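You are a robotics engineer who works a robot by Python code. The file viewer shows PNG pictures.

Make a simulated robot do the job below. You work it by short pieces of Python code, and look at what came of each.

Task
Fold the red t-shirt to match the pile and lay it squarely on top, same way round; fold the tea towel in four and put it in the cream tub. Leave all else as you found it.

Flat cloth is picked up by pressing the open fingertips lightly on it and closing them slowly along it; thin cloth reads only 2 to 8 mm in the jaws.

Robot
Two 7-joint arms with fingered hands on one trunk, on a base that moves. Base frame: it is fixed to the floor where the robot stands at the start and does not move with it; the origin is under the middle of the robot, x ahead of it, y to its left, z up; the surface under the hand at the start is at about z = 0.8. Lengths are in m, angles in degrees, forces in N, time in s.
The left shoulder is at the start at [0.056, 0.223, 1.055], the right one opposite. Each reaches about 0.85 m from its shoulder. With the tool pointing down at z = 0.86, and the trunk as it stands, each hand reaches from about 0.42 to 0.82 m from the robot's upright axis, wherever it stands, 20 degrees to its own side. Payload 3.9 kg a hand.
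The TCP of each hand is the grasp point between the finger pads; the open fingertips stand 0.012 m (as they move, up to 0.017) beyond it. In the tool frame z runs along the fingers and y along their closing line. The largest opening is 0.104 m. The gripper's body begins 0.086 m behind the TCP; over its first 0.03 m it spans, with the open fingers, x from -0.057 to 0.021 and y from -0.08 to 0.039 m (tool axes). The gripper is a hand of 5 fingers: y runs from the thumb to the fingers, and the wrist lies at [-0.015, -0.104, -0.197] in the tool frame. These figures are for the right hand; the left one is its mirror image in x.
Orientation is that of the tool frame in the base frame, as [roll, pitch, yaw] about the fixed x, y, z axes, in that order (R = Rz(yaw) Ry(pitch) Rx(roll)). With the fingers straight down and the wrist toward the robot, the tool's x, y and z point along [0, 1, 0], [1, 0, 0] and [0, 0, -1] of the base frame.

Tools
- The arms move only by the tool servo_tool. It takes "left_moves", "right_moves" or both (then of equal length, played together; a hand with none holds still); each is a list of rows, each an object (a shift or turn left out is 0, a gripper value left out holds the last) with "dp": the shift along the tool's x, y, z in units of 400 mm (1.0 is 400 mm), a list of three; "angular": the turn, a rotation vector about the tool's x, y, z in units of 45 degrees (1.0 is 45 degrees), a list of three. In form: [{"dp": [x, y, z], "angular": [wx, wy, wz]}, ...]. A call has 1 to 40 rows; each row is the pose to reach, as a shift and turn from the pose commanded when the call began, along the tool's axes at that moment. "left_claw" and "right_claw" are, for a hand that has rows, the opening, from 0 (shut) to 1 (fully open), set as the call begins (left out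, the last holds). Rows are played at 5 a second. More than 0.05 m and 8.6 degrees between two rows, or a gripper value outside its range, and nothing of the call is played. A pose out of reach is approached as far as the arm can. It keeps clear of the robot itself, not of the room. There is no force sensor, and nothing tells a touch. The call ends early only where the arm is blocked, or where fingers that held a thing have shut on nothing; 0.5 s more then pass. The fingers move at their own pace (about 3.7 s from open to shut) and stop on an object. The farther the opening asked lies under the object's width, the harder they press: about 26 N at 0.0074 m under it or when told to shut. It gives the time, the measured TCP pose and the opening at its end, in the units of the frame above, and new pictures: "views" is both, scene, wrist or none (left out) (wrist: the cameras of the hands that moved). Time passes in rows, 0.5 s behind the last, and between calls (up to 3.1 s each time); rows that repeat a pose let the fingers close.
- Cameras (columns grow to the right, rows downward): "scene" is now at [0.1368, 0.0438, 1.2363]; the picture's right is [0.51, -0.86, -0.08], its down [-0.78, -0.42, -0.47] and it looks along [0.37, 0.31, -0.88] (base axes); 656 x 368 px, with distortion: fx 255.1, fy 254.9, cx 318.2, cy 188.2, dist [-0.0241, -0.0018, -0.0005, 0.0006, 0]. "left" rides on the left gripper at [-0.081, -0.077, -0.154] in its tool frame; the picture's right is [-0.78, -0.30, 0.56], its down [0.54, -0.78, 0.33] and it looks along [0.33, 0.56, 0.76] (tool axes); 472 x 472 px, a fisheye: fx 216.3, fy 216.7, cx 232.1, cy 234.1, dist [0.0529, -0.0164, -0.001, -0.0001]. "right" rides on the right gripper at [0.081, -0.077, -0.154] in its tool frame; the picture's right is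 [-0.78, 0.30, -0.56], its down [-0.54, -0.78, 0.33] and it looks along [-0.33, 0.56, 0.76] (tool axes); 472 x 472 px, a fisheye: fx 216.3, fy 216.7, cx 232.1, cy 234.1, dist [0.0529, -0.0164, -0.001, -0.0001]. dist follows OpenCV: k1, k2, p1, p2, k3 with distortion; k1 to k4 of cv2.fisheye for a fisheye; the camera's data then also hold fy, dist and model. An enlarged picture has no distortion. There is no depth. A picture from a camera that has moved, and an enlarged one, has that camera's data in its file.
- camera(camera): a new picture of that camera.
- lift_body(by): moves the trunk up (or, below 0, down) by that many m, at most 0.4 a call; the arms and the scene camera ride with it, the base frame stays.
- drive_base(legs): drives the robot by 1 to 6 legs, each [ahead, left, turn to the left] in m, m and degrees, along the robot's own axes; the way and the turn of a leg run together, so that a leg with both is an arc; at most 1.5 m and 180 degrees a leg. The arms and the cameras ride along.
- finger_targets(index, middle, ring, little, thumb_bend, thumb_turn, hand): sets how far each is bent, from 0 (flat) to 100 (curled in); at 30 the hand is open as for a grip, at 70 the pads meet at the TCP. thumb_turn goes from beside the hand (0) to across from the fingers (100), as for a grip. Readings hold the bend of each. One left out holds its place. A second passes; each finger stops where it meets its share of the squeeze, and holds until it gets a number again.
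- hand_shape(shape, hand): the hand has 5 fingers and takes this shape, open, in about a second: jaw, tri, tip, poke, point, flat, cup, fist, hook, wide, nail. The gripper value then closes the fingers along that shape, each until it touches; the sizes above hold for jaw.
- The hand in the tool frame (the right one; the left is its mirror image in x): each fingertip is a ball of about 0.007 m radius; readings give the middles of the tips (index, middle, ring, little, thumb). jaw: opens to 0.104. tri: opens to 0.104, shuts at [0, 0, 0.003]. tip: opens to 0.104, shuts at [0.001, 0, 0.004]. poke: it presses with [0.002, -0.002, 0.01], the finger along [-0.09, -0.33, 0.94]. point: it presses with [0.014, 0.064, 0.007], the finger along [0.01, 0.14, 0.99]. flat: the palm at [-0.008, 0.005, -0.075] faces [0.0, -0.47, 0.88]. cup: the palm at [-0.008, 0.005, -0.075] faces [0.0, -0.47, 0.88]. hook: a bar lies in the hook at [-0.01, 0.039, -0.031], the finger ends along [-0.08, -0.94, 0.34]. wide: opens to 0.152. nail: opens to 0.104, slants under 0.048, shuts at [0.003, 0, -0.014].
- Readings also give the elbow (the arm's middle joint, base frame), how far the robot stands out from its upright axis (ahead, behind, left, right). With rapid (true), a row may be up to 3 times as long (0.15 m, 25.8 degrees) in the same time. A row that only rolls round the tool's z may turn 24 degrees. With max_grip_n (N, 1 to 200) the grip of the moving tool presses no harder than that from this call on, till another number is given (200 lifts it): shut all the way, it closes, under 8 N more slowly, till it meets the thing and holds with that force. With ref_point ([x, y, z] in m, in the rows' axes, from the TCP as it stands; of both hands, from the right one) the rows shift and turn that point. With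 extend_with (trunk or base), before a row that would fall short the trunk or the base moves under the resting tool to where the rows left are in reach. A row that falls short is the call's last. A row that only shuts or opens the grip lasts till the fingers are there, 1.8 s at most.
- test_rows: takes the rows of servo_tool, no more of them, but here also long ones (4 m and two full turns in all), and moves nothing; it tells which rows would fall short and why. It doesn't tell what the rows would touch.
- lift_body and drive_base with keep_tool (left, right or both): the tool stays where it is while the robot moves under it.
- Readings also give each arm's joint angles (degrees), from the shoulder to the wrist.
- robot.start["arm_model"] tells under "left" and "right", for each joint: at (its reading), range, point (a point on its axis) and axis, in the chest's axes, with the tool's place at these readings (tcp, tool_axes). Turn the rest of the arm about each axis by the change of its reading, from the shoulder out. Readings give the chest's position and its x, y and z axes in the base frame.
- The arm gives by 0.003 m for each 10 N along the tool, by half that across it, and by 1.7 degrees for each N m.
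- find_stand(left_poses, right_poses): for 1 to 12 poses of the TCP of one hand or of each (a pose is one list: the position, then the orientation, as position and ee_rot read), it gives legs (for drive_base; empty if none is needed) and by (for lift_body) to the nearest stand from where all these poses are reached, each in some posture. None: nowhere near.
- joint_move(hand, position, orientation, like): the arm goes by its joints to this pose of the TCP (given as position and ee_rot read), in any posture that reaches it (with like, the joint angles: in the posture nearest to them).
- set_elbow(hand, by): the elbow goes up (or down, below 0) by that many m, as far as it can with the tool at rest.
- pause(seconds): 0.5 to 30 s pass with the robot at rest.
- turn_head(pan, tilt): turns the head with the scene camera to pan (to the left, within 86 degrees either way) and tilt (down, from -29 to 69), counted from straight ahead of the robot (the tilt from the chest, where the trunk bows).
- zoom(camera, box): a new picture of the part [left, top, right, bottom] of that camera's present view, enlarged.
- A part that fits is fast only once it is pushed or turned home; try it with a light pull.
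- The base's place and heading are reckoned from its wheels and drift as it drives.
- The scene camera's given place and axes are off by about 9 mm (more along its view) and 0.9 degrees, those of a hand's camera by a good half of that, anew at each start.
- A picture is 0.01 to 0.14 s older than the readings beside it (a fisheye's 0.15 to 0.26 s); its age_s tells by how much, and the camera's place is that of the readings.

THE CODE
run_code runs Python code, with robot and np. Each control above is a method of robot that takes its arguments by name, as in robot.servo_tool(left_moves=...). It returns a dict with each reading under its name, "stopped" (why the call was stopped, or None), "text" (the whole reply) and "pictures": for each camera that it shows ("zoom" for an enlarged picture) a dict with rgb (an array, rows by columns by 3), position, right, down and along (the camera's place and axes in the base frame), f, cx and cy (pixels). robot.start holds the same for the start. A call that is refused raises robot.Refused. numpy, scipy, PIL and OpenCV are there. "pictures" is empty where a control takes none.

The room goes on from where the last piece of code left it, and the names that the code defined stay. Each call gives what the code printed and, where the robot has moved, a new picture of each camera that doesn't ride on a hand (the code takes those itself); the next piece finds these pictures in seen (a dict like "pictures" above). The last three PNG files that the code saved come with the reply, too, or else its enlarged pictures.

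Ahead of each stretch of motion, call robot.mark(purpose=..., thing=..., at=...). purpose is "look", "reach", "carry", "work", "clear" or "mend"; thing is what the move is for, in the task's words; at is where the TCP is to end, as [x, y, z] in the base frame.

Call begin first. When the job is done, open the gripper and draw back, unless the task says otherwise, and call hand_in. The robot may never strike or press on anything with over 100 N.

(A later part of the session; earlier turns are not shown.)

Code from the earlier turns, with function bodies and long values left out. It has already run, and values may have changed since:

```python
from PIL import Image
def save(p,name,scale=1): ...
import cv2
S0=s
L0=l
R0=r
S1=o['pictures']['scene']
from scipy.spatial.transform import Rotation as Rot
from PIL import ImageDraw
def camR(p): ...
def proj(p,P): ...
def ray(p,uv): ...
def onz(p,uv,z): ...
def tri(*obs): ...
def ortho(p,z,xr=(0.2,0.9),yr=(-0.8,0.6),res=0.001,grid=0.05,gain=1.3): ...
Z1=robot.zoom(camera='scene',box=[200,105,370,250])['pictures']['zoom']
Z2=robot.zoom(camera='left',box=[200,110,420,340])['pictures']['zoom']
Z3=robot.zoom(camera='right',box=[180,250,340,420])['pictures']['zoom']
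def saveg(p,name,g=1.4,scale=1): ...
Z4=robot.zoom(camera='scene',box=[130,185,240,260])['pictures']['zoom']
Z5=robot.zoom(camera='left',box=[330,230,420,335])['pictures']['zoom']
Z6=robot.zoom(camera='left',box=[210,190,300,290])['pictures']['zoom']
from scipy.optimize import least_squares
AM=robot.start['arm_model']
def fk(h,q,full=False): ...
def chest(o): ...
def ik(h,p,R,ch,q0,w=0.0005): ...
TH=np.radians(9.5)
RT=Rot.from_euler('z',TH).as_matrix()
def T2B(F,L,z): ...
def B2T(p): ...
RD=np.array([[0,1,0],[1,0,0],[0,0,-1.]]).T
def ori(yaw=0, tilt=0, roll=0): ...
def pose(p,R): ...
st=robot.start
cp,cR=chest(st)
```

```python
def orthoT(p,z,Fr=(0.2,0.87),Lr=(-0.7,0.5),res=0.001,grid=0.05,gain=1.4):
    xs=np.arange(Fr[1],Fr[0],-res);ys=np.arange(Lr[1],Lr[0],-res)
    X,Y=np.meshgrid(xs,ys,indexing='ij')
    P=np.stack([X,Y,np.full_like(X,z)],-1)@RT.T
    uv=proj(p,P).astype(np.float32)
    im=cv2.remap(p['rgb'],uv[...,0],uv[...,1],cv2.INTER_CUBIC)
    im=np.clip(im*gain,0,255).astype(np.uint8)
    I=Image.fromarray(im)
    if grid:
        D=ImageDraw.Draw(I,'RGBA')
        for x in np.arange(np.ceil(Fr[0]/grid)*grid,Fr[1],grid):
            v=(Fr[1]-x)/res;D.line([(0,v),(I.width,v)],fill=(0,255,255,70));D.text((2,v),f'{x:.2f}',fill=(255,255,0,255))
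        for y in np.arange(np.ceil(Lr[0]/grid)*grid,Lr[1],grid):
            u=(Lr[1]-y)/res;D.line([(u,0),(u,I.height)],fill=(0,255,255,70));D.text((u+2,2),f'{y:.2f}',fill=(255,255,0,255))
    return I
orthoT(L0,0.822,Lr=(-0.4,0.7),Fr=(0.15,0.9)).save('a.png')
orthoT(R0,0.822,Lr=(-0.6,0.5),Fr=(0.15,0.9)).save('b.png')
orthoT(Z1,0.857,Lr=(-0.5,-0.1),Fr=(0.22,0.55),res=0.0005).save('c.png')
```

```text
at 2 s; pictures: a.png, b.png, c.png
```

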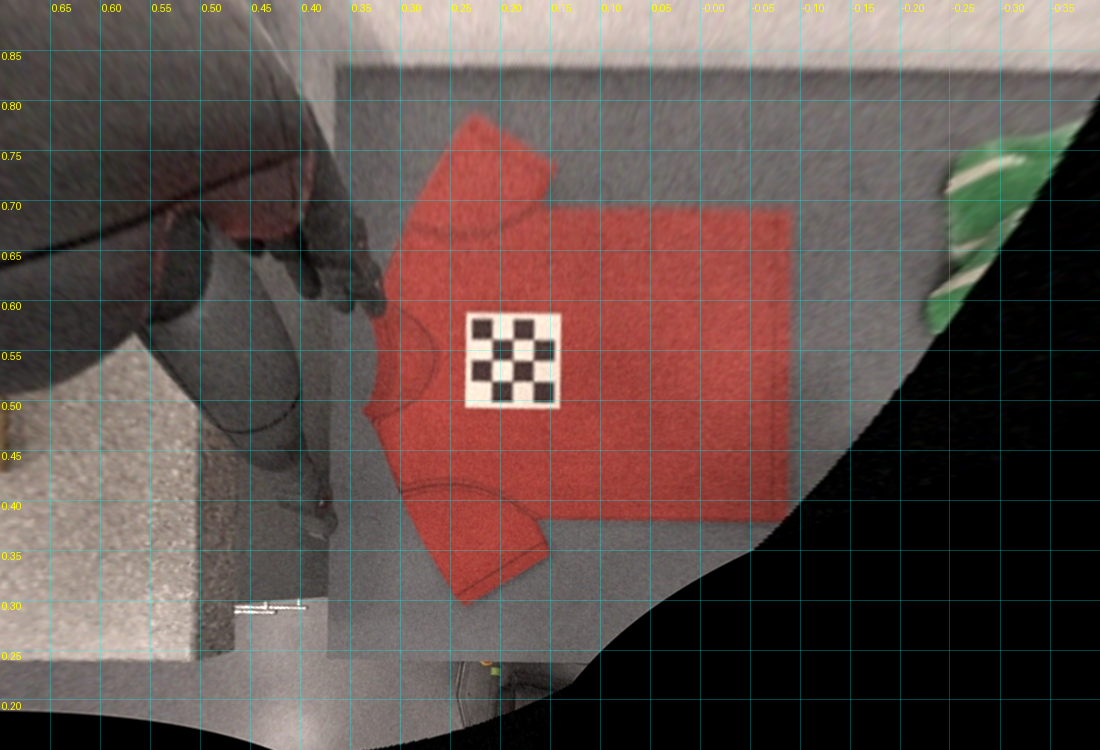

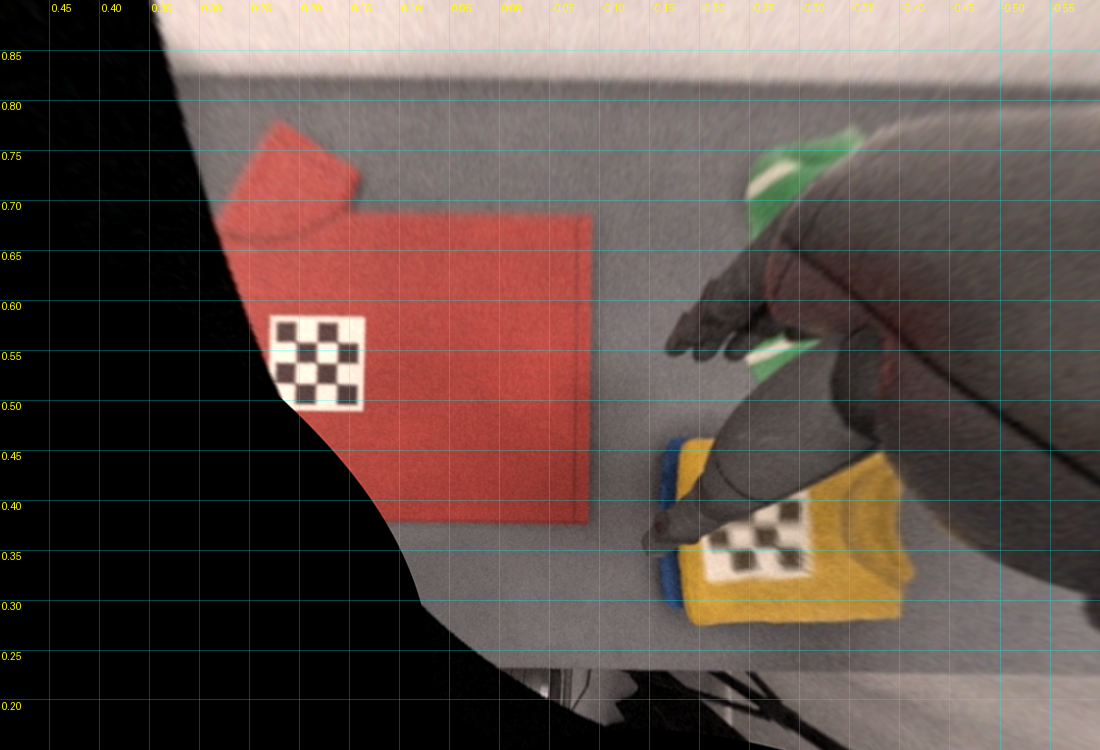

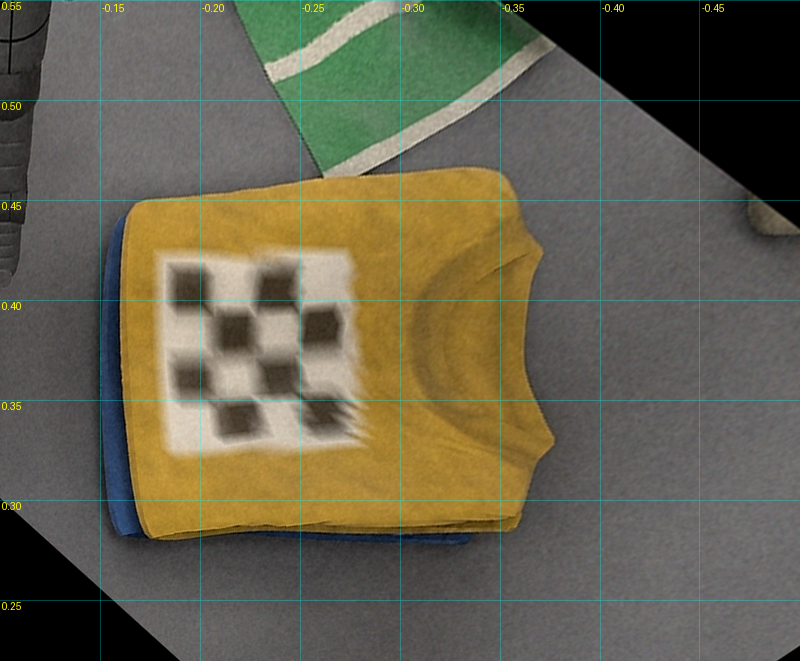

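```python
robot.mark(purpose="reach",thing="red t-shirt",at=list(T2B(0.62,-0.08,0.83)))
o=robot.lift_body(by=0.13)
print(o['text'])
o=robot.drive_base(legs=[[-0.07,0.085,9.4]])
print(o['text'])
o=robot.turn_head(pan=0,tilt=48)
S2=o['pictures']['scene'];L2=robot.camera(camera='left')['pictures']['left'];R2=robot.camera(camera='right')['pictures']['right']
saveg(S2,'a.png',1.3,2);saveg(L2,'b.png',1.3,2);saveg(R2,'c.png',1.3,2)
print(o['text'])
```

```text
t: 4.0
left_position: [0.3456, 0.369, 1.0987]
left_ee_rot: [-179.8, -0.1, 89.9]
left_gripper_width: 0.1037
left_shape: jaw
left_bend: [30.0, 30.0, 30.0, 30.0, 30.0, 97.0]
left_fingertips: [[-0.0051, 0.0581, 0.0026], [0.0108, 0.0585, 0.0036], [0.0267, 0.0601, 0.0003], [0.0429, 0.0571, -0.0194], [-0.0004, -0.0587, 0.0019]]
left_joint angles: [13.3, 75.2, 21.3, 132.1, 77.1, -95.8, 35.4]
left_elbow: [0.051, 0.542, 1.123]
right_position: [0.4341, -0.0443, 1.0578]
right_ee_rot: [-179.9, 0.0, 89.9]
right_gripper_width: 0.1037
right_shape: jaw
right_bend: [30.0, 30.0, 30.0, 30.0, 30.0, 97.0]
right_fingertips: [[0.0064, 0.058, 0.0033], [-0.0113, 0.0592, 0.0044], [-0.0283, 0.0588, -0.0007], [-0.0434, 0.0569, -0.0187], [-0.0003, -0.0596, 0.002]]
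right_joint angles: [99.5, 28.7, -86.7, 118.6, -117.3, 92.5, -91.3]
right_elbow: [0.311, -0.363, 1.237]
trunk travel left (down, up): [-0.309, 0.082]
robot x, y, heading: [-0.0005, 0.0013, 0.1]
stands out: [0.51, 0.36, 0.62, 0.42]
chest position: [-0.0219, 0.0017, 1.1951]
chest axes: [[0.9997, 0.0, -0.0263], [0.0, 1.0, -0.0014], [0.0263, 0.0014, 0.9997]]
head pan, tilt: [-35.0, 47.9]
t: 5.8
left_position: [0.2034, 0.4992, 1.0999]
left_ee_rot: [-179.8, 0.0, 99.4]
left_gripper_width: 0.1037
left_shape: jaw
left_bend: [30.0, 30.0, 30.0, 30.0, 30.0, 97.0]
left_fingertips: [[-0.0051, 0.0581, 0.0026], [0.0108, 0.0585, 0.0036], [0.0267, 0.0601, 0.0003], [0.0429, 0.0571, -0.0194], [-0.0004, -0.0587, 0.0019]]
left_joint angles: [13.4, 75.3, 21.4, 132.0, 77.3, -95.8, 35.4]
left_elbow: [-0.115, 0.621, 1.124]
right_position: [0.3585, 0.1054, 1.0587]
right_ee_rot: [180.0, 0.0, 99.3]
right_gripper_width: 0.1037
right_shape: jaw
right_bend: [30.0, 30.0, 30.0, 30.0, 30.0, 97.0]
right_fingertips: [[0.0064, 0.058, 0.0033], [-0.0113, 0.0592, 0.0044], [-0.0283, 0.0588, -0.0007], [-0.0434, 0.0569, -0.0187], [-0.0003, -0.0596, 0.002]]
right_joint angles: [99.6, 28.8, -86.6, 118.7, -117.3, 92.6, -91.3]
right_elbow: [0.29, -0.229, 1.238]
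trunk travel left (down, up): [-0.309, 0.082]
robot x, y, heading: [-0.0757, 0.0806, 9.5]
stands out: [0.51, 0.36, 0.62, 0.42]
chest position: [-0.0987, 0.0764, 1.195]
chest axes: [[0.9861, 0.1641, -0.0261], [-0.1641, 0.9864, -0.0014], [0.0256, 0.0056, 0.9997]]
head pan, tilt: [-35.0, 47.9]
t: 7.2
left_position: [0.2037, 0.4993, 1.0997]
left_ee_rot: [-179.8, 0.1, 99.3]
left_gripper_width: 0.1037
left_shape: jaw
left_bend: [30.0, 30.0, 30.0, 30.0, 30.0, 97.0]
left_fingertips: [[-0.0051, 0.0581, 0.0026], [0.0108, 0.0585, 0.0036], [0.0267, 0.0601, 0.0003], [0.0429, 0.0571, -0.0194], [-0.0004, -0.0587, 0.0019]]
left_joint angles: [13.4, 75.2, 21.5, 131.9, 77.3, -95.9, 35.3]
left_elbow: [-0.115, 0.621, 1.123]
right_position: [0.3585, 0.1058, 1.0586]
right_ee_rot: [-179.9, 0.0, 99.3]
right_gripper_width: 0.1037
right_shape: jaw
right_bend: [30.0, 30.0, 30.0, 30.0, 30.0, 97.0]
right_fingertips: [[0.0064, 0.058, 0.0033], [-0.0113, 0.0592, 0.0044], [-0.0283, 0.0588, -0.0007], [-0.0434, 0.0569, -0.0187], [-0.0003, -0.0596, 0.002]]
right_joint angles: [99.6, 28.7, -86.6, 118.6, -117.3, 92.6, -91.3]
right_elbow: [0.29, -0.229, 1.238]
trunk travel left (down, up): [-0.309, 0.082]
robot x, y, heading: [-0.0756, 0.0804, 9.5]
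stands out: [0.51, 0.36, 0.62, 0.42]
chest position: [-0.0984, 0.0762, 1.195]
chest axes: [[0.9861, 0.164, -0.0262], [-0.1641, 0.9865, -0.0014], [0.0257, 0.0057, 0.9997]]
head pan, tilt: [-0.1, 47.9]
at 7 s; pictures: scene, a.png, b.png, c.png
```

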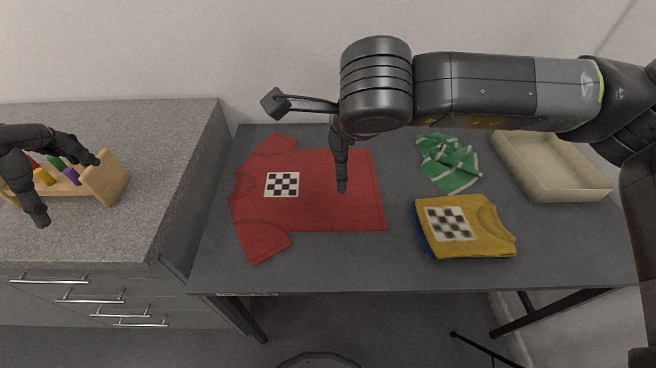

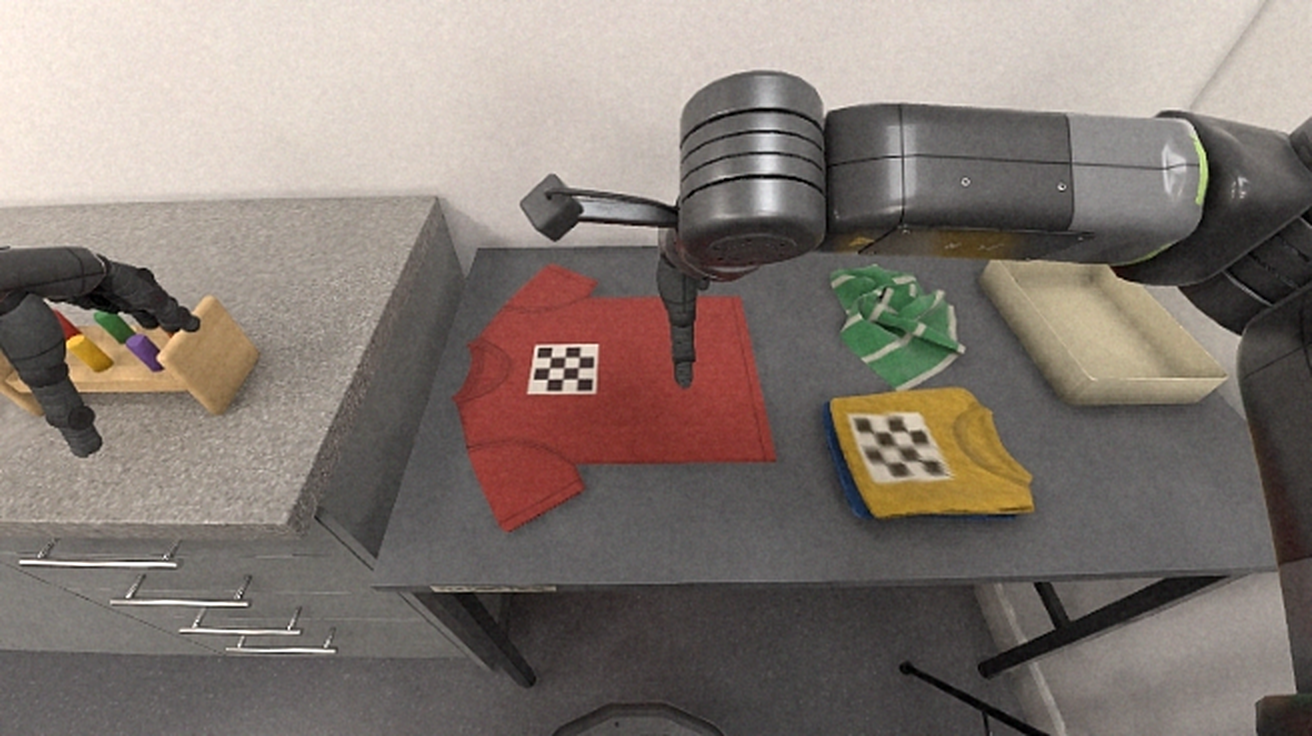

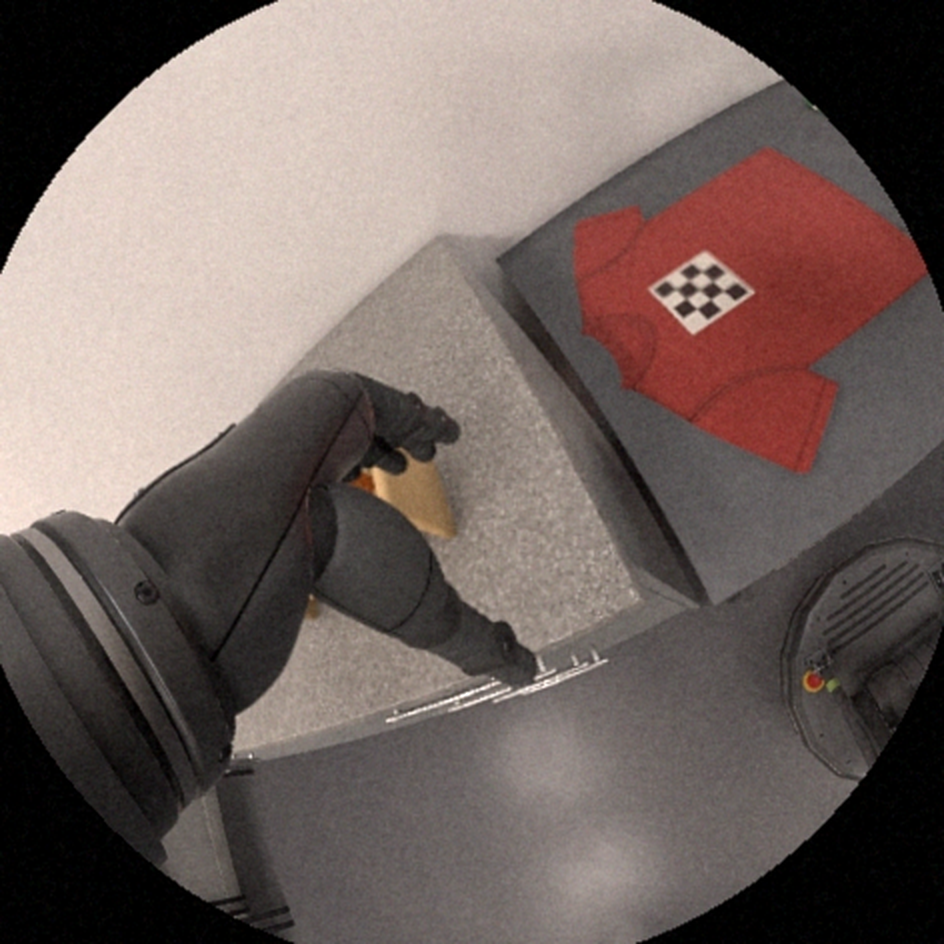

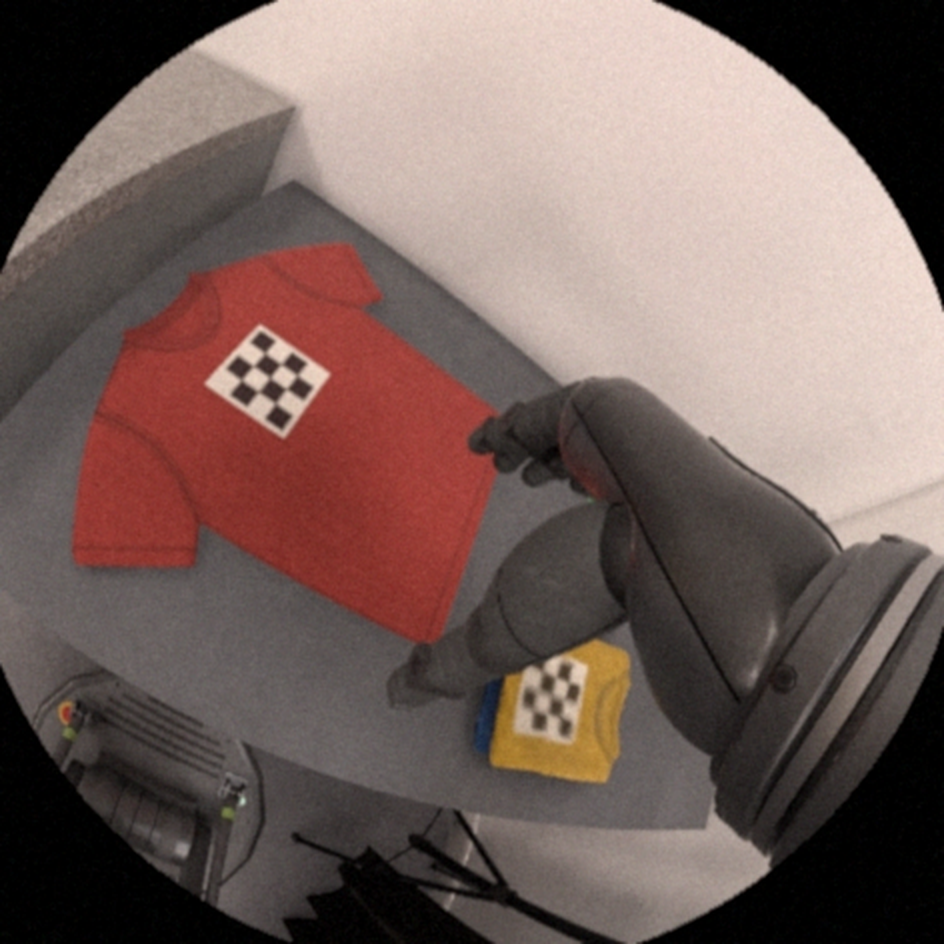

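```python
# refine corner points on the print automatically (inner checker crossings)
def gray(p): return cv2.cvtColor(p['rgb'],cv2.COLOR_RGB2GRAY)
def find_print(p,Fc=0.540,Lc=0.187,z=0.822):
    # ortho patch + template fit by ECC homography
    res=0.0005;Fr=(Fc-0.08,Fc+0.08);Lr=(Lc-0.08,Lc+0.08)
    I=np.array(orthoT(p,z,Fr,Lr,res,grid=0,gain=1))[:320,:320,1].astype(np.float32)
    T=np.full((320,320),0.2,np.float32); T[66:254,66:254]=1
    s=41.5
    for i in range(4):
        for j in range(4):
            if (i+j)%2==0: T[int(round(160+(i-2)*s)):int(round(160+(i-1)*s)),int(round(160+(j-2)*s)):int(round(160+(j-1)*s))]=0.15
    T=cv2.GaussianBlur(T,(0,0),2)
    m=cv2.matchTemplate(I,T[50:270,50:270],cv2.TM_CCOEFF_NORMED);y,x=np.unravel_index(m.argmax(),m.shape)
    W=np.array([[1,0,x-50],[0,1,y-50]],np.float32)
    cc,W=cv2.findTransformECC(T,I,W,cv2.MOTION_AFFINE,(3,100,1e-6),None,3)
    out=[]
    for (u,v) in [(77,77),(243,77),(243,243),(77,243)]:
        a=W@np.array([u-.5,v-.5,1]); out.append(proj(p,T2B(Fr[1]-a[1]*res,Lr[1]-a[0]*res,z)))
    return cc,np.array(out)
views={'S0':(S0,'s',0),'L0':(L0,'l',0),'R0':(R0,'r',0),'S2':(S2,'s',1),'L2':(L2,'l',1),'R2':(R2,'r',1)}
obs=[]
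for k,(p,c,b) in views.items():
    try:
        cc,uv=find_print(p); print(k,round(cc,3),[B2T(onz(p,u,0.822))[:2].round(4) for u in uv])
        if cc>0.9:
            for i,u in enumerate(uv): obs.append((k,f'p{i}',u,0.3))
    except Exception as e: print(k,e)
views['S1']=(S1,'s',0)
man={'hemnear':{'S0':(900,414),'R0':(314,632),'S1':(406,466),'S2':(775,461),'R2':(432,645)},
'hemfar':{'S0':(938,165),'R0':(427,292),'L0':(678,148),'S2':(739,296),'L2':(768,147)},
'sl_far2':{'S0':(736,108),'R0':(236,156),'L0':(517,254),'S2':(598,283),'L2':(640,205),'R2':(383,298)},
'sl_near1':{'S0':(509,397),'L0':(753,649),'S2':(507,531),'L2':(808,474),'R2':(75,566)},
'sl_near2':{'S0':(619,373),'L0':(801,497),'S2':(584,488),'L2':(839,383),'R2':(195,567)},
'col':{'S0':(509,219),'L0':(493,525),'S2':(453,399),'L2':(623,388),'R2':(125,332)},
'tc':{'S0':(602,44),'L0':(361,346),'S2':(478,248),'L2':(496,260),'R2':(296,180)},
'tc2':{'S0':(349,408),'L0':(616,823),'S2':(372,586),'L2':(711,607)},
}
for n,d in man.items():
    for k,u in d.items(): obs.append((k,n,np.array(u)/2-0.25,0.8))
def corr(p,x,bx=None):
    q=dict(p);R=camR(p)
    R2_=Rot.from_rotvec(x[3:6]).as_matrix()@R
    pos=np.array(p['position'])+R.T@x[:3]
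    if bx is not None:
        Q=Rot.from_euler('z',bx[2]).as_matrix(); pos=Q@pos+[bx[0],bx[1],0]; R2_=R2_@Q.T
    q['position']=pos;q['right'],q['down'],q['along']=R2_
    return q
def BA(obs,views,nb=2):
    names=sorted({o[1] for o in obs}); P0=[]
    for n in names:
        o=[o for o in obs if o[1]==n][0]; P0+=list(onz(views[o[0]][0],o[2],0.822)[:2])
    x0=np.r_[np.zeros(18),np.zeros(3*(nb-1)),0.822,P0]; k0=18+3*(nb-1)
    def f(x):
        C={'s':x[:6],'l':x[6:12],'r':x[12:18]}
        V={k:corr(p,C[c],x[18+3*(b-1):21+3*(b-1)] if b else None) for k,(p,c,b) in views.items()}
        r=[]
        for k,n,u,sg in obs:
            i=names.index(n); z=x[k0]-(0.004 if n.startswith('tc') else 0)
            r+=list((proj(V[k],[x[k0+1+2*i],x[k0+2+2*i],z])-u)/sg)
        r+=list(x[:3]/np.array([.004,.004,.007]))+list(x[3:6]/np.radians(.55))
        for j in (6,12): r+=list(x[j:j+3]/np.array([.0025,.0025,.004]))+list(x[j+3:j+6]/np.radians(.32))
        for j in range(nb-1): r+=list(x[18+3*j:21+3*j]/np.array([.003,.003,np.radians(.3)]))
        return np.array(r)
    r=least_squares(f,x0,x_scale=0.01,loss='soft_l1',f_scale=2)
    cov=np.linalg.inv(r.jac.T@r.jac)
    print('z',r.x[k0],'+-',np.sqrt(cov[k0,k0]),'rms',np.sqrt(np.mean(r.fun**2)))
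    return r.x,names,k0
x,names,k0=BA(obs,views)
print(np.round(x[:21],4))
CAL={'scene':x[:6],'left':x[6:12],'right':x[12:18]}
for i,n in enumerate(names): print(n,B2T([x[k0+1+2*i],x[k0+2+2*i],0])[:2].round(4))
Zt=robot.zoom(camera='scene',box=[395,115,625,215])['pictures']['zoom'];saveg(Zt,'a.png',1.3,2)
Zt2=robot.zoom(camera='scene',box=[400,125,500,205])['pictures']['zoom'];saveg(Zt2,'b.png',1.3,2)
```

```text
S0 0.991 [array([0.5826, 0.24  ]), array([0.5838, 0.1529]), array([0.4965, 0.1522]), array([0.4953, 0.2393])]
L0 0.99 [array([0.582 , 0.2285]), array([0.5811, 0.1452]), array([0.4975, 0.1463]), array([0.4983, 0.2296])]
R0 0.83 [array([0.5797, 0.2241]), array([0.5772, 0.1426]), array([0.495 , 0.1422]), array([0.4975, 0.2237])]
S2 0.982 [array([0.5776, 0.2424]), array([0.5789, 0.1553]), array([0.4915, 0.1546]), array([0.4902, 0.2417])]
L2 0.969 [array([0.5827, 0.2329]), array([0.5817, 0.1478]), array([0.4963, 0.1488]), array([0.4973, 0.2339])]
R2 0.975 [array([0.5767, 0.2336]), array([0.5757, 0.1489]), array([0.4912, 0.1502]), array([0.4921, 0.2349])]
z 0.8092434861961438 +- 0.0036333428985158202 rms 0.6491655661060182
[ 0.0023 -0.0003  0.0127  0.0028 -0.0074 -0.0183 -0.0011  0.0021 -0.003
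  0.0066  0.0045 -0.0015  0.0023 -0.0007  0.0024 -0.0018 -0.0039  0.0022
  0.0017 -0.0008 -0.    ]
col [0.4926 0.3453]
hemfar [ 0.7023 -0.0987]
hemnear [ 0.3809 -0.0951]
p0 [0.5912 0.2327]
p1 [0.5904 0.1454]
p2 [0.503  0.1463]
p3 [0.5038 0.2336]
sl_far2 [0.7473 0.1441]
sl_near1 [0.2892 0.2388]
sl_near2 [0.345  0.1485]
tc [0.8595 0.3767]
tc2 [0.2319 0.3863]
at 7 s; pictures: a.png, b.png
```

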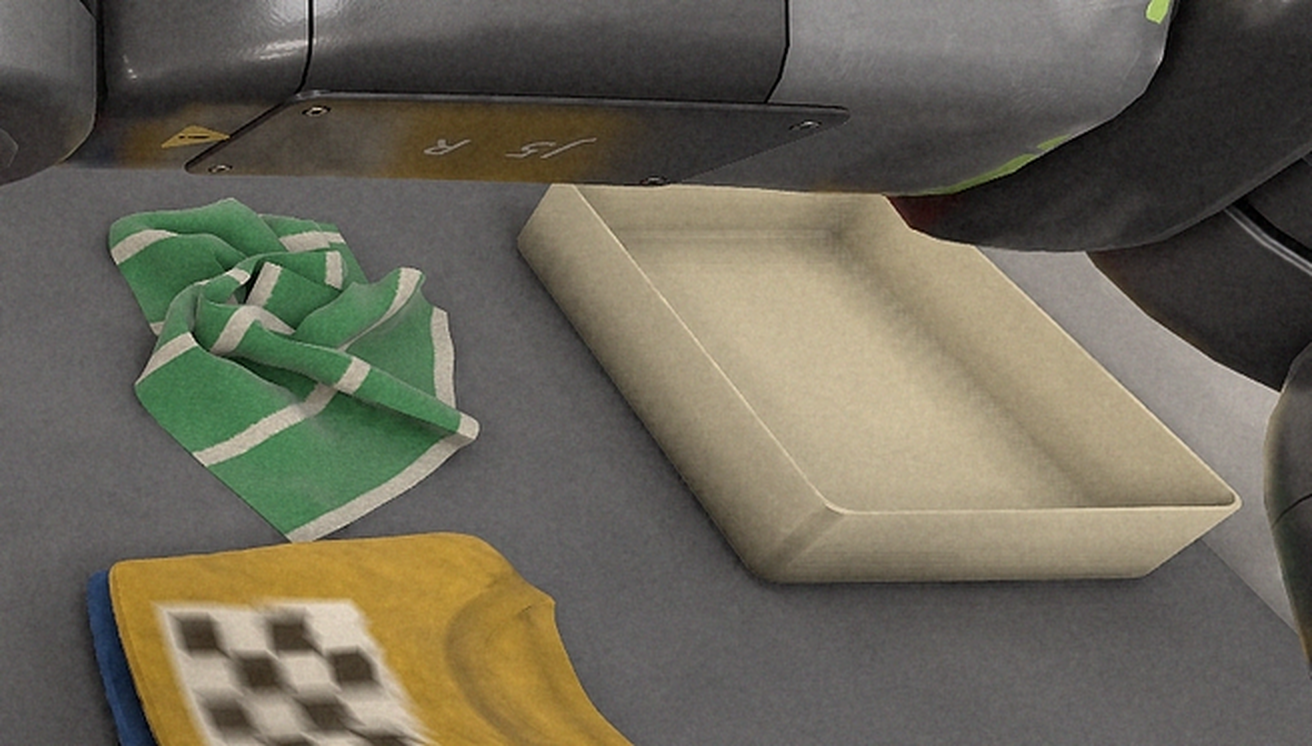

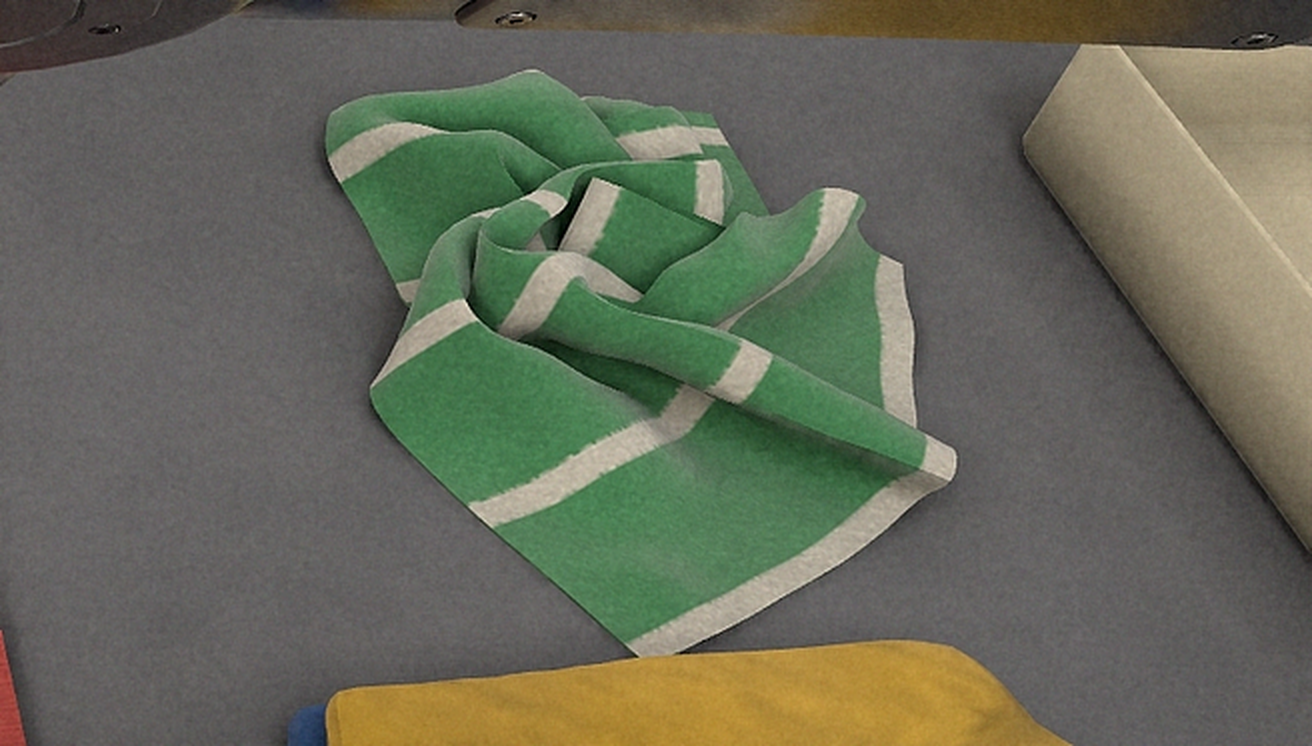

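```python
from scipy.spatial.transform import Slerp
from scipy.interpolate import PchipInterpolator
CMD={}
def meas(o,h): return np.array(o[h+'_position']),Rot.from_euler('xyz',o[h+'_ee_rot'],degrees=True).as_matrix()
def sync(o,hs=('left','right')):
    for h in hs: CMD[h]=meas(o,h)
def torows(h,poses):
    p0,R0_=CMD[h]
    return [{'dp':list(map(float,R0_.T@(p-p0)/0.4)),'angular':list(map(float,np.degrees(Rot.from_matrix(R0_.T@R).as_rotvec())/45))} for p,R in poses]
def path(wl=None,wr=None,step=0.035,astep=7.0,n=None,start=None,ease=True):
    # waypoints (T-coords xyz, R); smooth curve through them; both hands pass their i-th waypoints together
    W={h:[(start or CMD)[h]]+[(T2B(*p),R) for p,R in w] for h,w in (('left',wl),('right',wr)) if w}
    m=len(next(iter(W.values())))
    seg=[max(max(np.linalg.norm(w[i+1][0]-w[i][0])/step,np.degrees(Rot.from_matrix(w[i][1].T@w[i+1][1]).magnitude())/astep) for w in W.values())+1e-3 for i in range(m-1)]
    s=np.r_[0,np.cumsum(seg)]
    N=n or int(np.ceil(s[-1]*1.1))+(2 if ease else 0)
    while True:
        v=np.ones(N)
        if ease and N>=4: v[0]=0.5;v[-1]=0.35;v[-2]=0.7
        t=np.minimum(np.cumsum(v)/v.sum()*s[-1],s[-1]); out={};ok=True
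        for h,w in W.items():
            P=PchipInterpolator(s,np.array([B2T(a[0]) for a in w]))(t)@RT.T; Rs=Slerp(s,Rot.from_matrix([a[1] for a in w]))(t).as_matrix()
            out[h]=list(zip(P,Rs)); al=[w[0]]+out[h]
            for a,b in zip(al[:-1],al[1:]):
                if np.linalg.norm(a[0]-b[0])>0.049 or np.degrees(Rot.from_matrix(a[1].T@b[1]).magnitude())>8.4: ok=False
        if ok: return out
        N+=1
def test(P):
    return robot.test_rows(**{h+'_moves':torows(h,p) for h,p in P.items()})['text']
LAST={}
def rep(o):
    for h in ('left','right'):
        p,R=meas(o,h)
        print(h,'T',B2T(p).round(4),'err mm',((B2T(p)-B2T(CMD[h][0]))*1000).round(1),'ang',round(np.degrees(Rot.from_matrix(R.T@CMD[h][1]).magnitude()),1),'w',o[h+'_gripper_width'],'q',o[h+'_joint angles'],'elbow',B2T(o[h+'_elbow']).round(2))
    print('t',o['t'],'stopped',o['stopped'])
def run(P,lc=None,rc=None,quiet=False,**kw):
    N=len(next(iter(P.values())))
    for i in range(0,N,40):
        a={h+'_moves':torows(h,p[i:i+40]) for h,p in P.items()}
        if lc is not None: a['left_claw']=lc
        if rc is not None: a['right_claw']=rc
        o=robot.servo_tool(**a,**kw); LAST['o']=o
        for h,p in P.items(): CMD[h]=p[i:i+40][-1]
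        if o['stopped']:
            print('STOPPED',o['text']); rep(o); sync(o,P.keys()); return o
    if not quiet: rep(o)
    return o
def cam(c): return corr(robot.camera(camera=c)['pictures'][c],CAL[c])
def zoom(c,box): return corr(robot.zoom(camera=c,box=[int(b) for b in box])['pictures']['zoom'],CAL[c])
sync(o)
P=path([((0.45,0.33,1.02),ori()),((0.63,0.30,0.865),ori())],[((0.52,-0.04,0.97),ori()),((0.63,-0.078,0.865),ori())])
print(len(P['left']),test(P))
# whole planned stroke
Q=path([((0.63,0.30,0.82),ori()),((0.63,0.30,0.95),ori(0,10)),((0.66,0.30,1.17),ori(0,30)),((0.48,0.30,0.98),ori(0,15)),((0.32,0.30,0.83),ori())],
       [((0.63,-0.078,0.82),ori()),((0.63,-0.078,0.95),ori(0,10)),((0.66,-0.078,1.17),ori(0,30)),((0.48,-0.078,0.98),ori(0,15)),((0.32,-0.078,0.83),ori())],step=0.045)
print(len(Q['left']),test({h:q[1::2]+q[-1:] for h,q in Q.items()}))
```

```text
17 every row is in reach
left fingertips at the last pose, as now bent (base frame): [[0.63, 0.404, 0.863], [0.628, 0.42, 0.862], [0.626, 0.437, 0.866], [0.621, 0.452, 0.885], [0.514, 0.39, 0.864]]
right fingertips at the last pose, as now bent (base frame): [[0.69, 0.042, 0.863], [0.694, 0.025, 0.862], [0.697, 0.008, 0.866], [0.697, -0.007, 0.885], [0.576, 0.016, 0.864]]
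59 every row is in reach
left fingertips at the last pose, as now bent (base frame): [[0.324, 0.352, 0.828], [0.322, 0.369, 0.827], [0.321, 0.386, 0.831], [0.315, 0.4, 0.85], [0.208, 0.339, 0.829]]
right fingertips at the last pose, as now bent (base frame): [[0.385, -0.009, 0.828], [0.389, -0.026, 0.827], [0.391, -0.043, 0.831], [0.392, -0.058, 0.85], [0.27, -0.035, 0.828]]
at 7 s; pictures: scene
```

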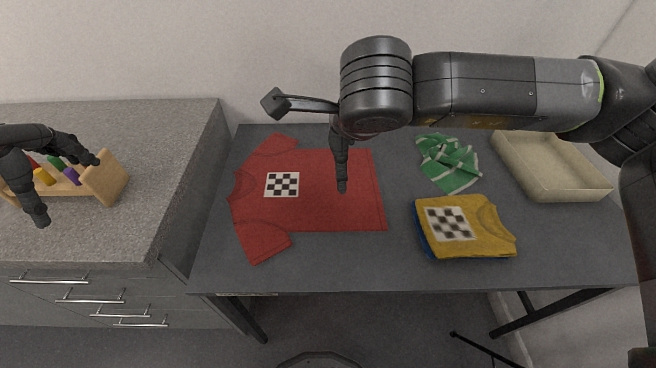

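```python
robot.mark(purpose="reach",thing="red t-shirt",at=list(T2B(0.63,0.30,0.82)))
o=run(P,lc=0.42,rc=0.42)
print(o['left_fingertips'],o['right_fingertips'],o['left_bend'],o['chest position'])
S3=robot.camera(camera='scene')['pictures']['scene'];L3=robot.camera(camera='left')['pictures']['left'];R3=robot.camera(camera='right')['pictures']['right']
saveg(S3,'a.png',1.3,2);saveg(L3,'b.png',1.3,2);saveg(R3,'c.png',1.3,2)
```

```text
left T [0.6301 0.3002 0.8659] err mm [0.1 0.2 0.9] ang 0.3 w 0.0432 q [61.8, 19.3, -47.0, 52.4, 34.8, -60.7, 23.3] elbow [0.24 0.41 1.05]
right T [ 0.6311 -0.079   0.8645] err mm [ 1.1 -1.  -0.5] ang 0.2 w 0.0439 q [79.5, 20.8, -92.6, 51.5, -119.9, 47.6, -136.2] elbow [ 0.26 -0.23  1.13]
t 12.0 stopped None
[[-0.0058, 0.029, 0.0043], [0.0114, 0.0292, 0.004], [0.0269, 0.0288, -0.0005], [0.0427, 0.0312, -0.0114], [0.0008, -0.0297, 0.0035]] [[0.0064, 0.0286, 0.0035], [-0.0106, 0.0285, 0.0042], [-0.0262, 0.0287, -0.0001], [-0.0433, 0.0319, -0.0122], [0.0005, -0.0301, 0.0034]] [53.0, 53.0, 53.0, 53.0, 53.0, 100.0] [-0.0956, 0.0752, 1.1955]
at 12 s; pictures: scene, a.png, b.png, c.png
```

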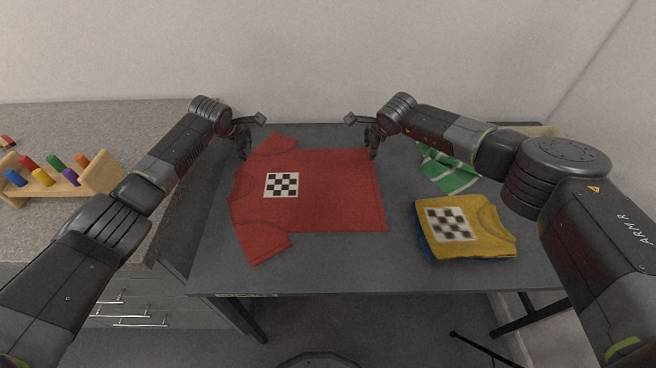

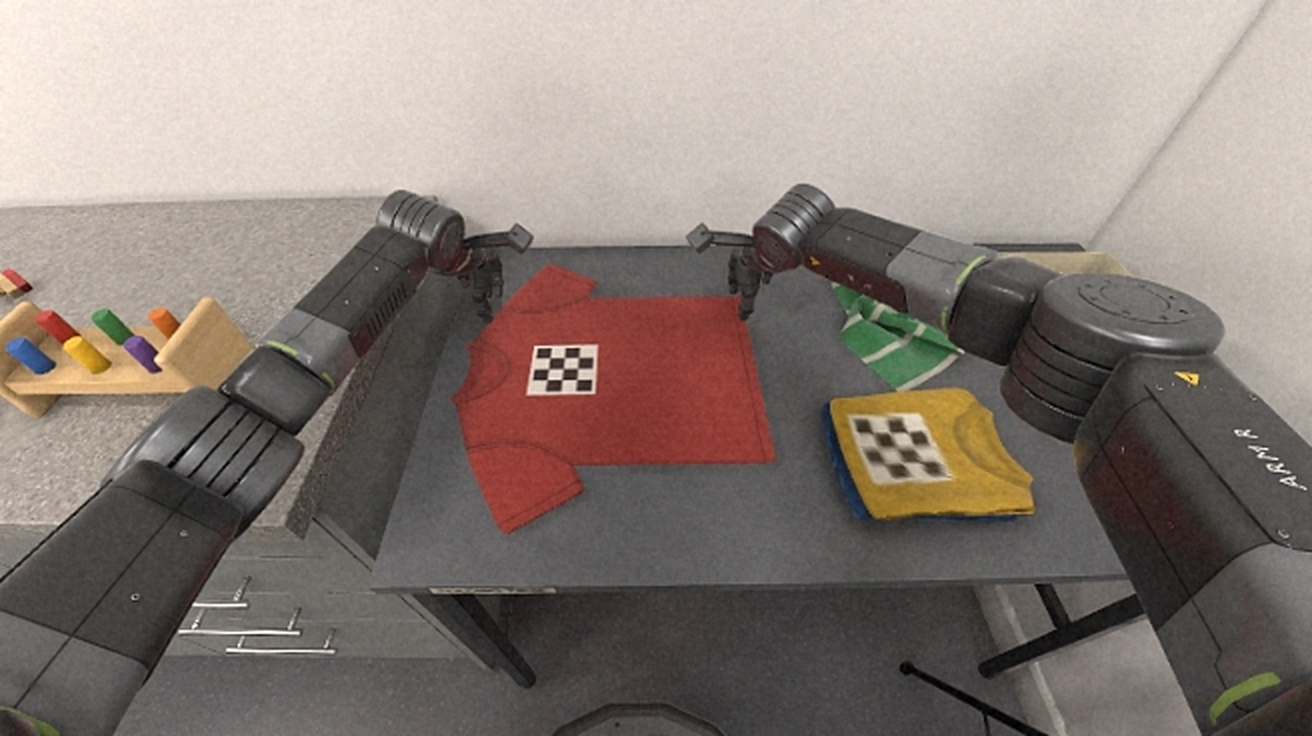

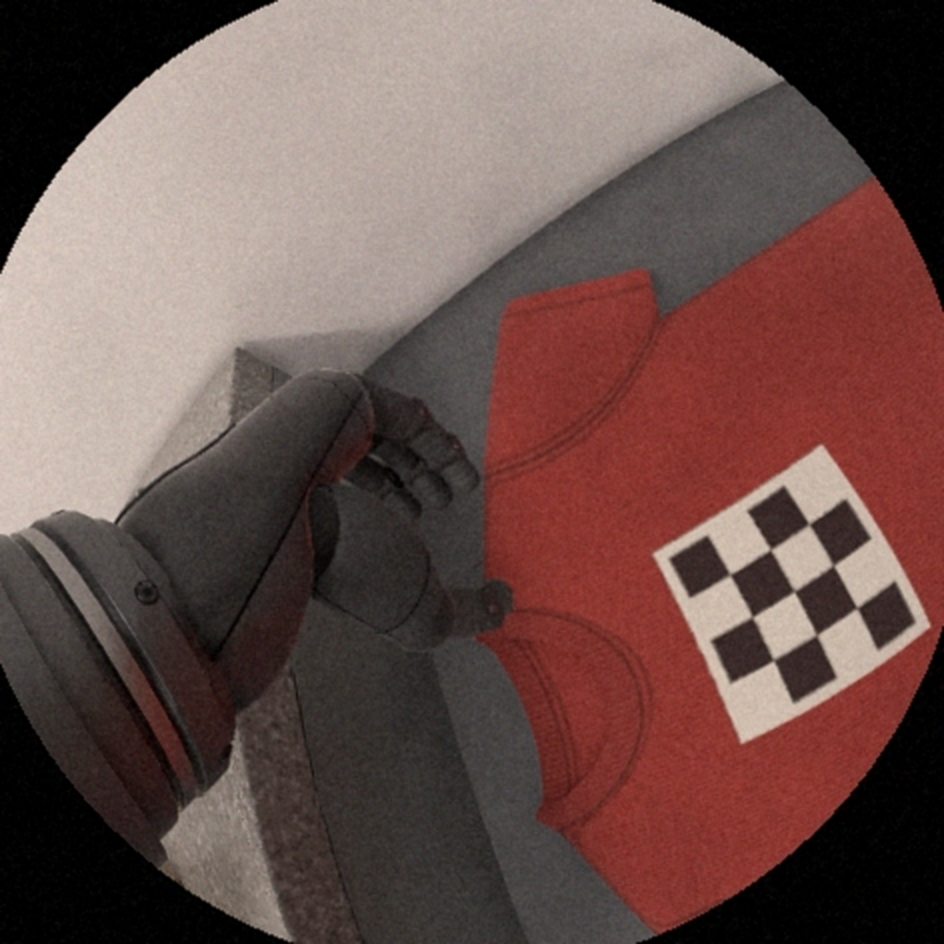

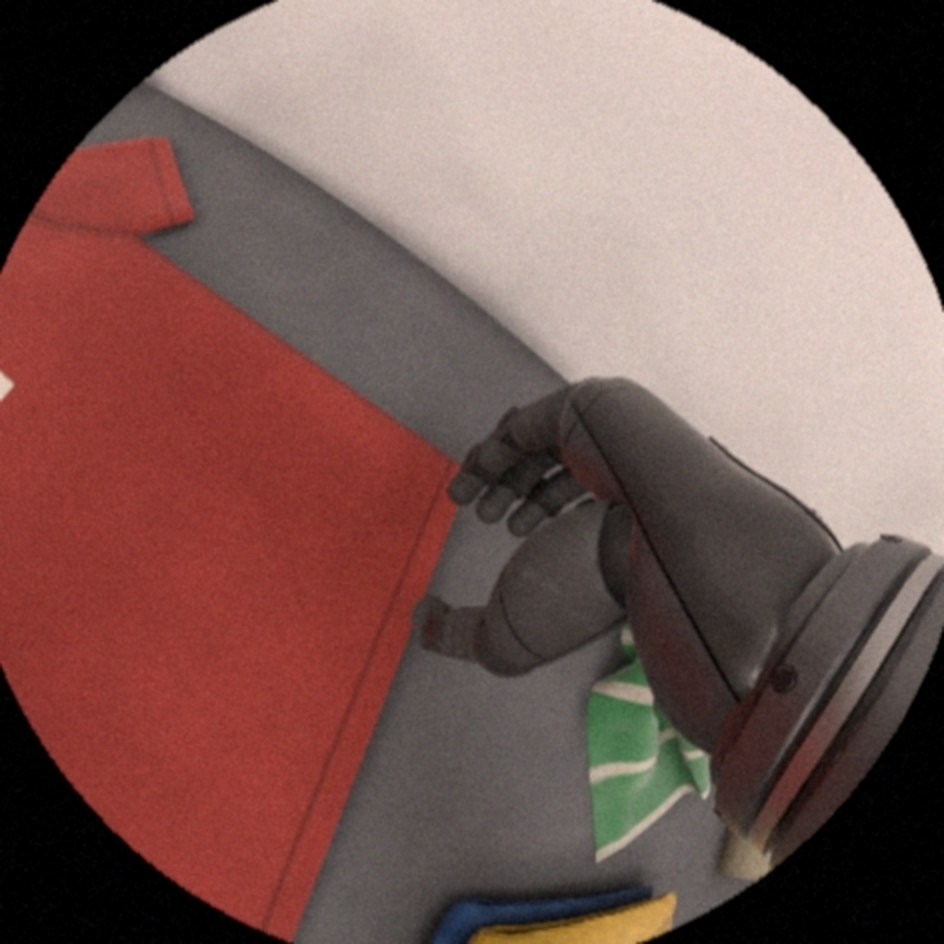

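```python
views.update({'L3':(L3,'l',1),'R3':(R3,'r',1),'S3':(S3,'s',1)})
for k in ('L3','S3'):
    cc,uv=find_print(views[k][0],0.543,0.189,0.812);print(k,cc)
    for i,u in enumerate(uv): obs.append((k,f'p{i}',u,0.3))
for n,k,u in [('sl_far2','L3',(649,268)),('sl_far2','R3',(195,218)),('col','L3',(537,820)),
  ('pit','L3',(661,320)),('pit','R3',(141,238)),('pit','R2',(362,309)),('pit','R0',(204,168)),('pit','L0',(522,277)),('pit','L2',(641,221)),
  ('tw','R3',(597,863)),('tw','S1',(507,287)),('tw','S3',(897,389)),('hemfar','R3',(461,464))]:
    obs.append((k,n,np.array(u)/2-.25,0.8))
x,names,k0=BA(obs,views)
print(np.round(x[:21],4))
CAL={'scene':x[:6],'left':x[6:12],'right':x[12:18]}
Q=Rot.from_euler('z',-x[20]).as_matrix()
for i,n in enumerate(names): print(n,B2T(Q@(np.array([x[k0+1+2*i],x[k0+2+2*i],0])-[x[18],x[19],0]))[:2].round(4))
ZC=x[k0]
orthoT(corr(L3,CAL['left']),ZC,Fr=(0.42,0.85),Lr=(0.05,0.45),res=0.0005).save('a.png')
orthoT(corr(R3,CAL['right']),ZC,Fr=(0.35,0.8),Lr=(-0.25,0.15),res=0.0005).save('b.png')
orthoT(corr(S3,CAL['scene']),ZC,Fr=(0.2,0.88),Lr=(-0.8,0.5)).save('c.png')
```

```text
L3 0.9677356414188772
S3 0.9871926833810379
z 0.8067050339771504 +- 0.002633671874737373 rms 1.0088694131852745
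[ 0.0047 -0.0006  0.013  -0.0009 -0.0054 -0.0197 -0.0038  0.0017 -0.0007
  0.0029  0.0048  0.0001  0.0042  0.0012  0.0055 -0.0127 -0.0037 -0.0019
  0.0007  0.0003 -0.001 ]
col [0.4983 0.3488]
hemfar [ 0.7105 -0.098 ]
hemnear [ 0.3837 -0.097 ]
p0 [0.5969 0.2343]
p1 [0.5961 0.1461]
p2 [0.5077 0.147 ]
p3 [0.5084 0.2351]
pit [0.7181 0.1613]
sl_far2 [0.7561 0.1451]
sl_near1 [0.2919 0.2401]
sl_near2 [0.3482 0.1491]
tc [0.8697 0.3805]
tc2 [0.2343 0.3888]
tw [ 0.496  -0.2964]
at 12 s; pictures: a.png, b.png, c.png
```

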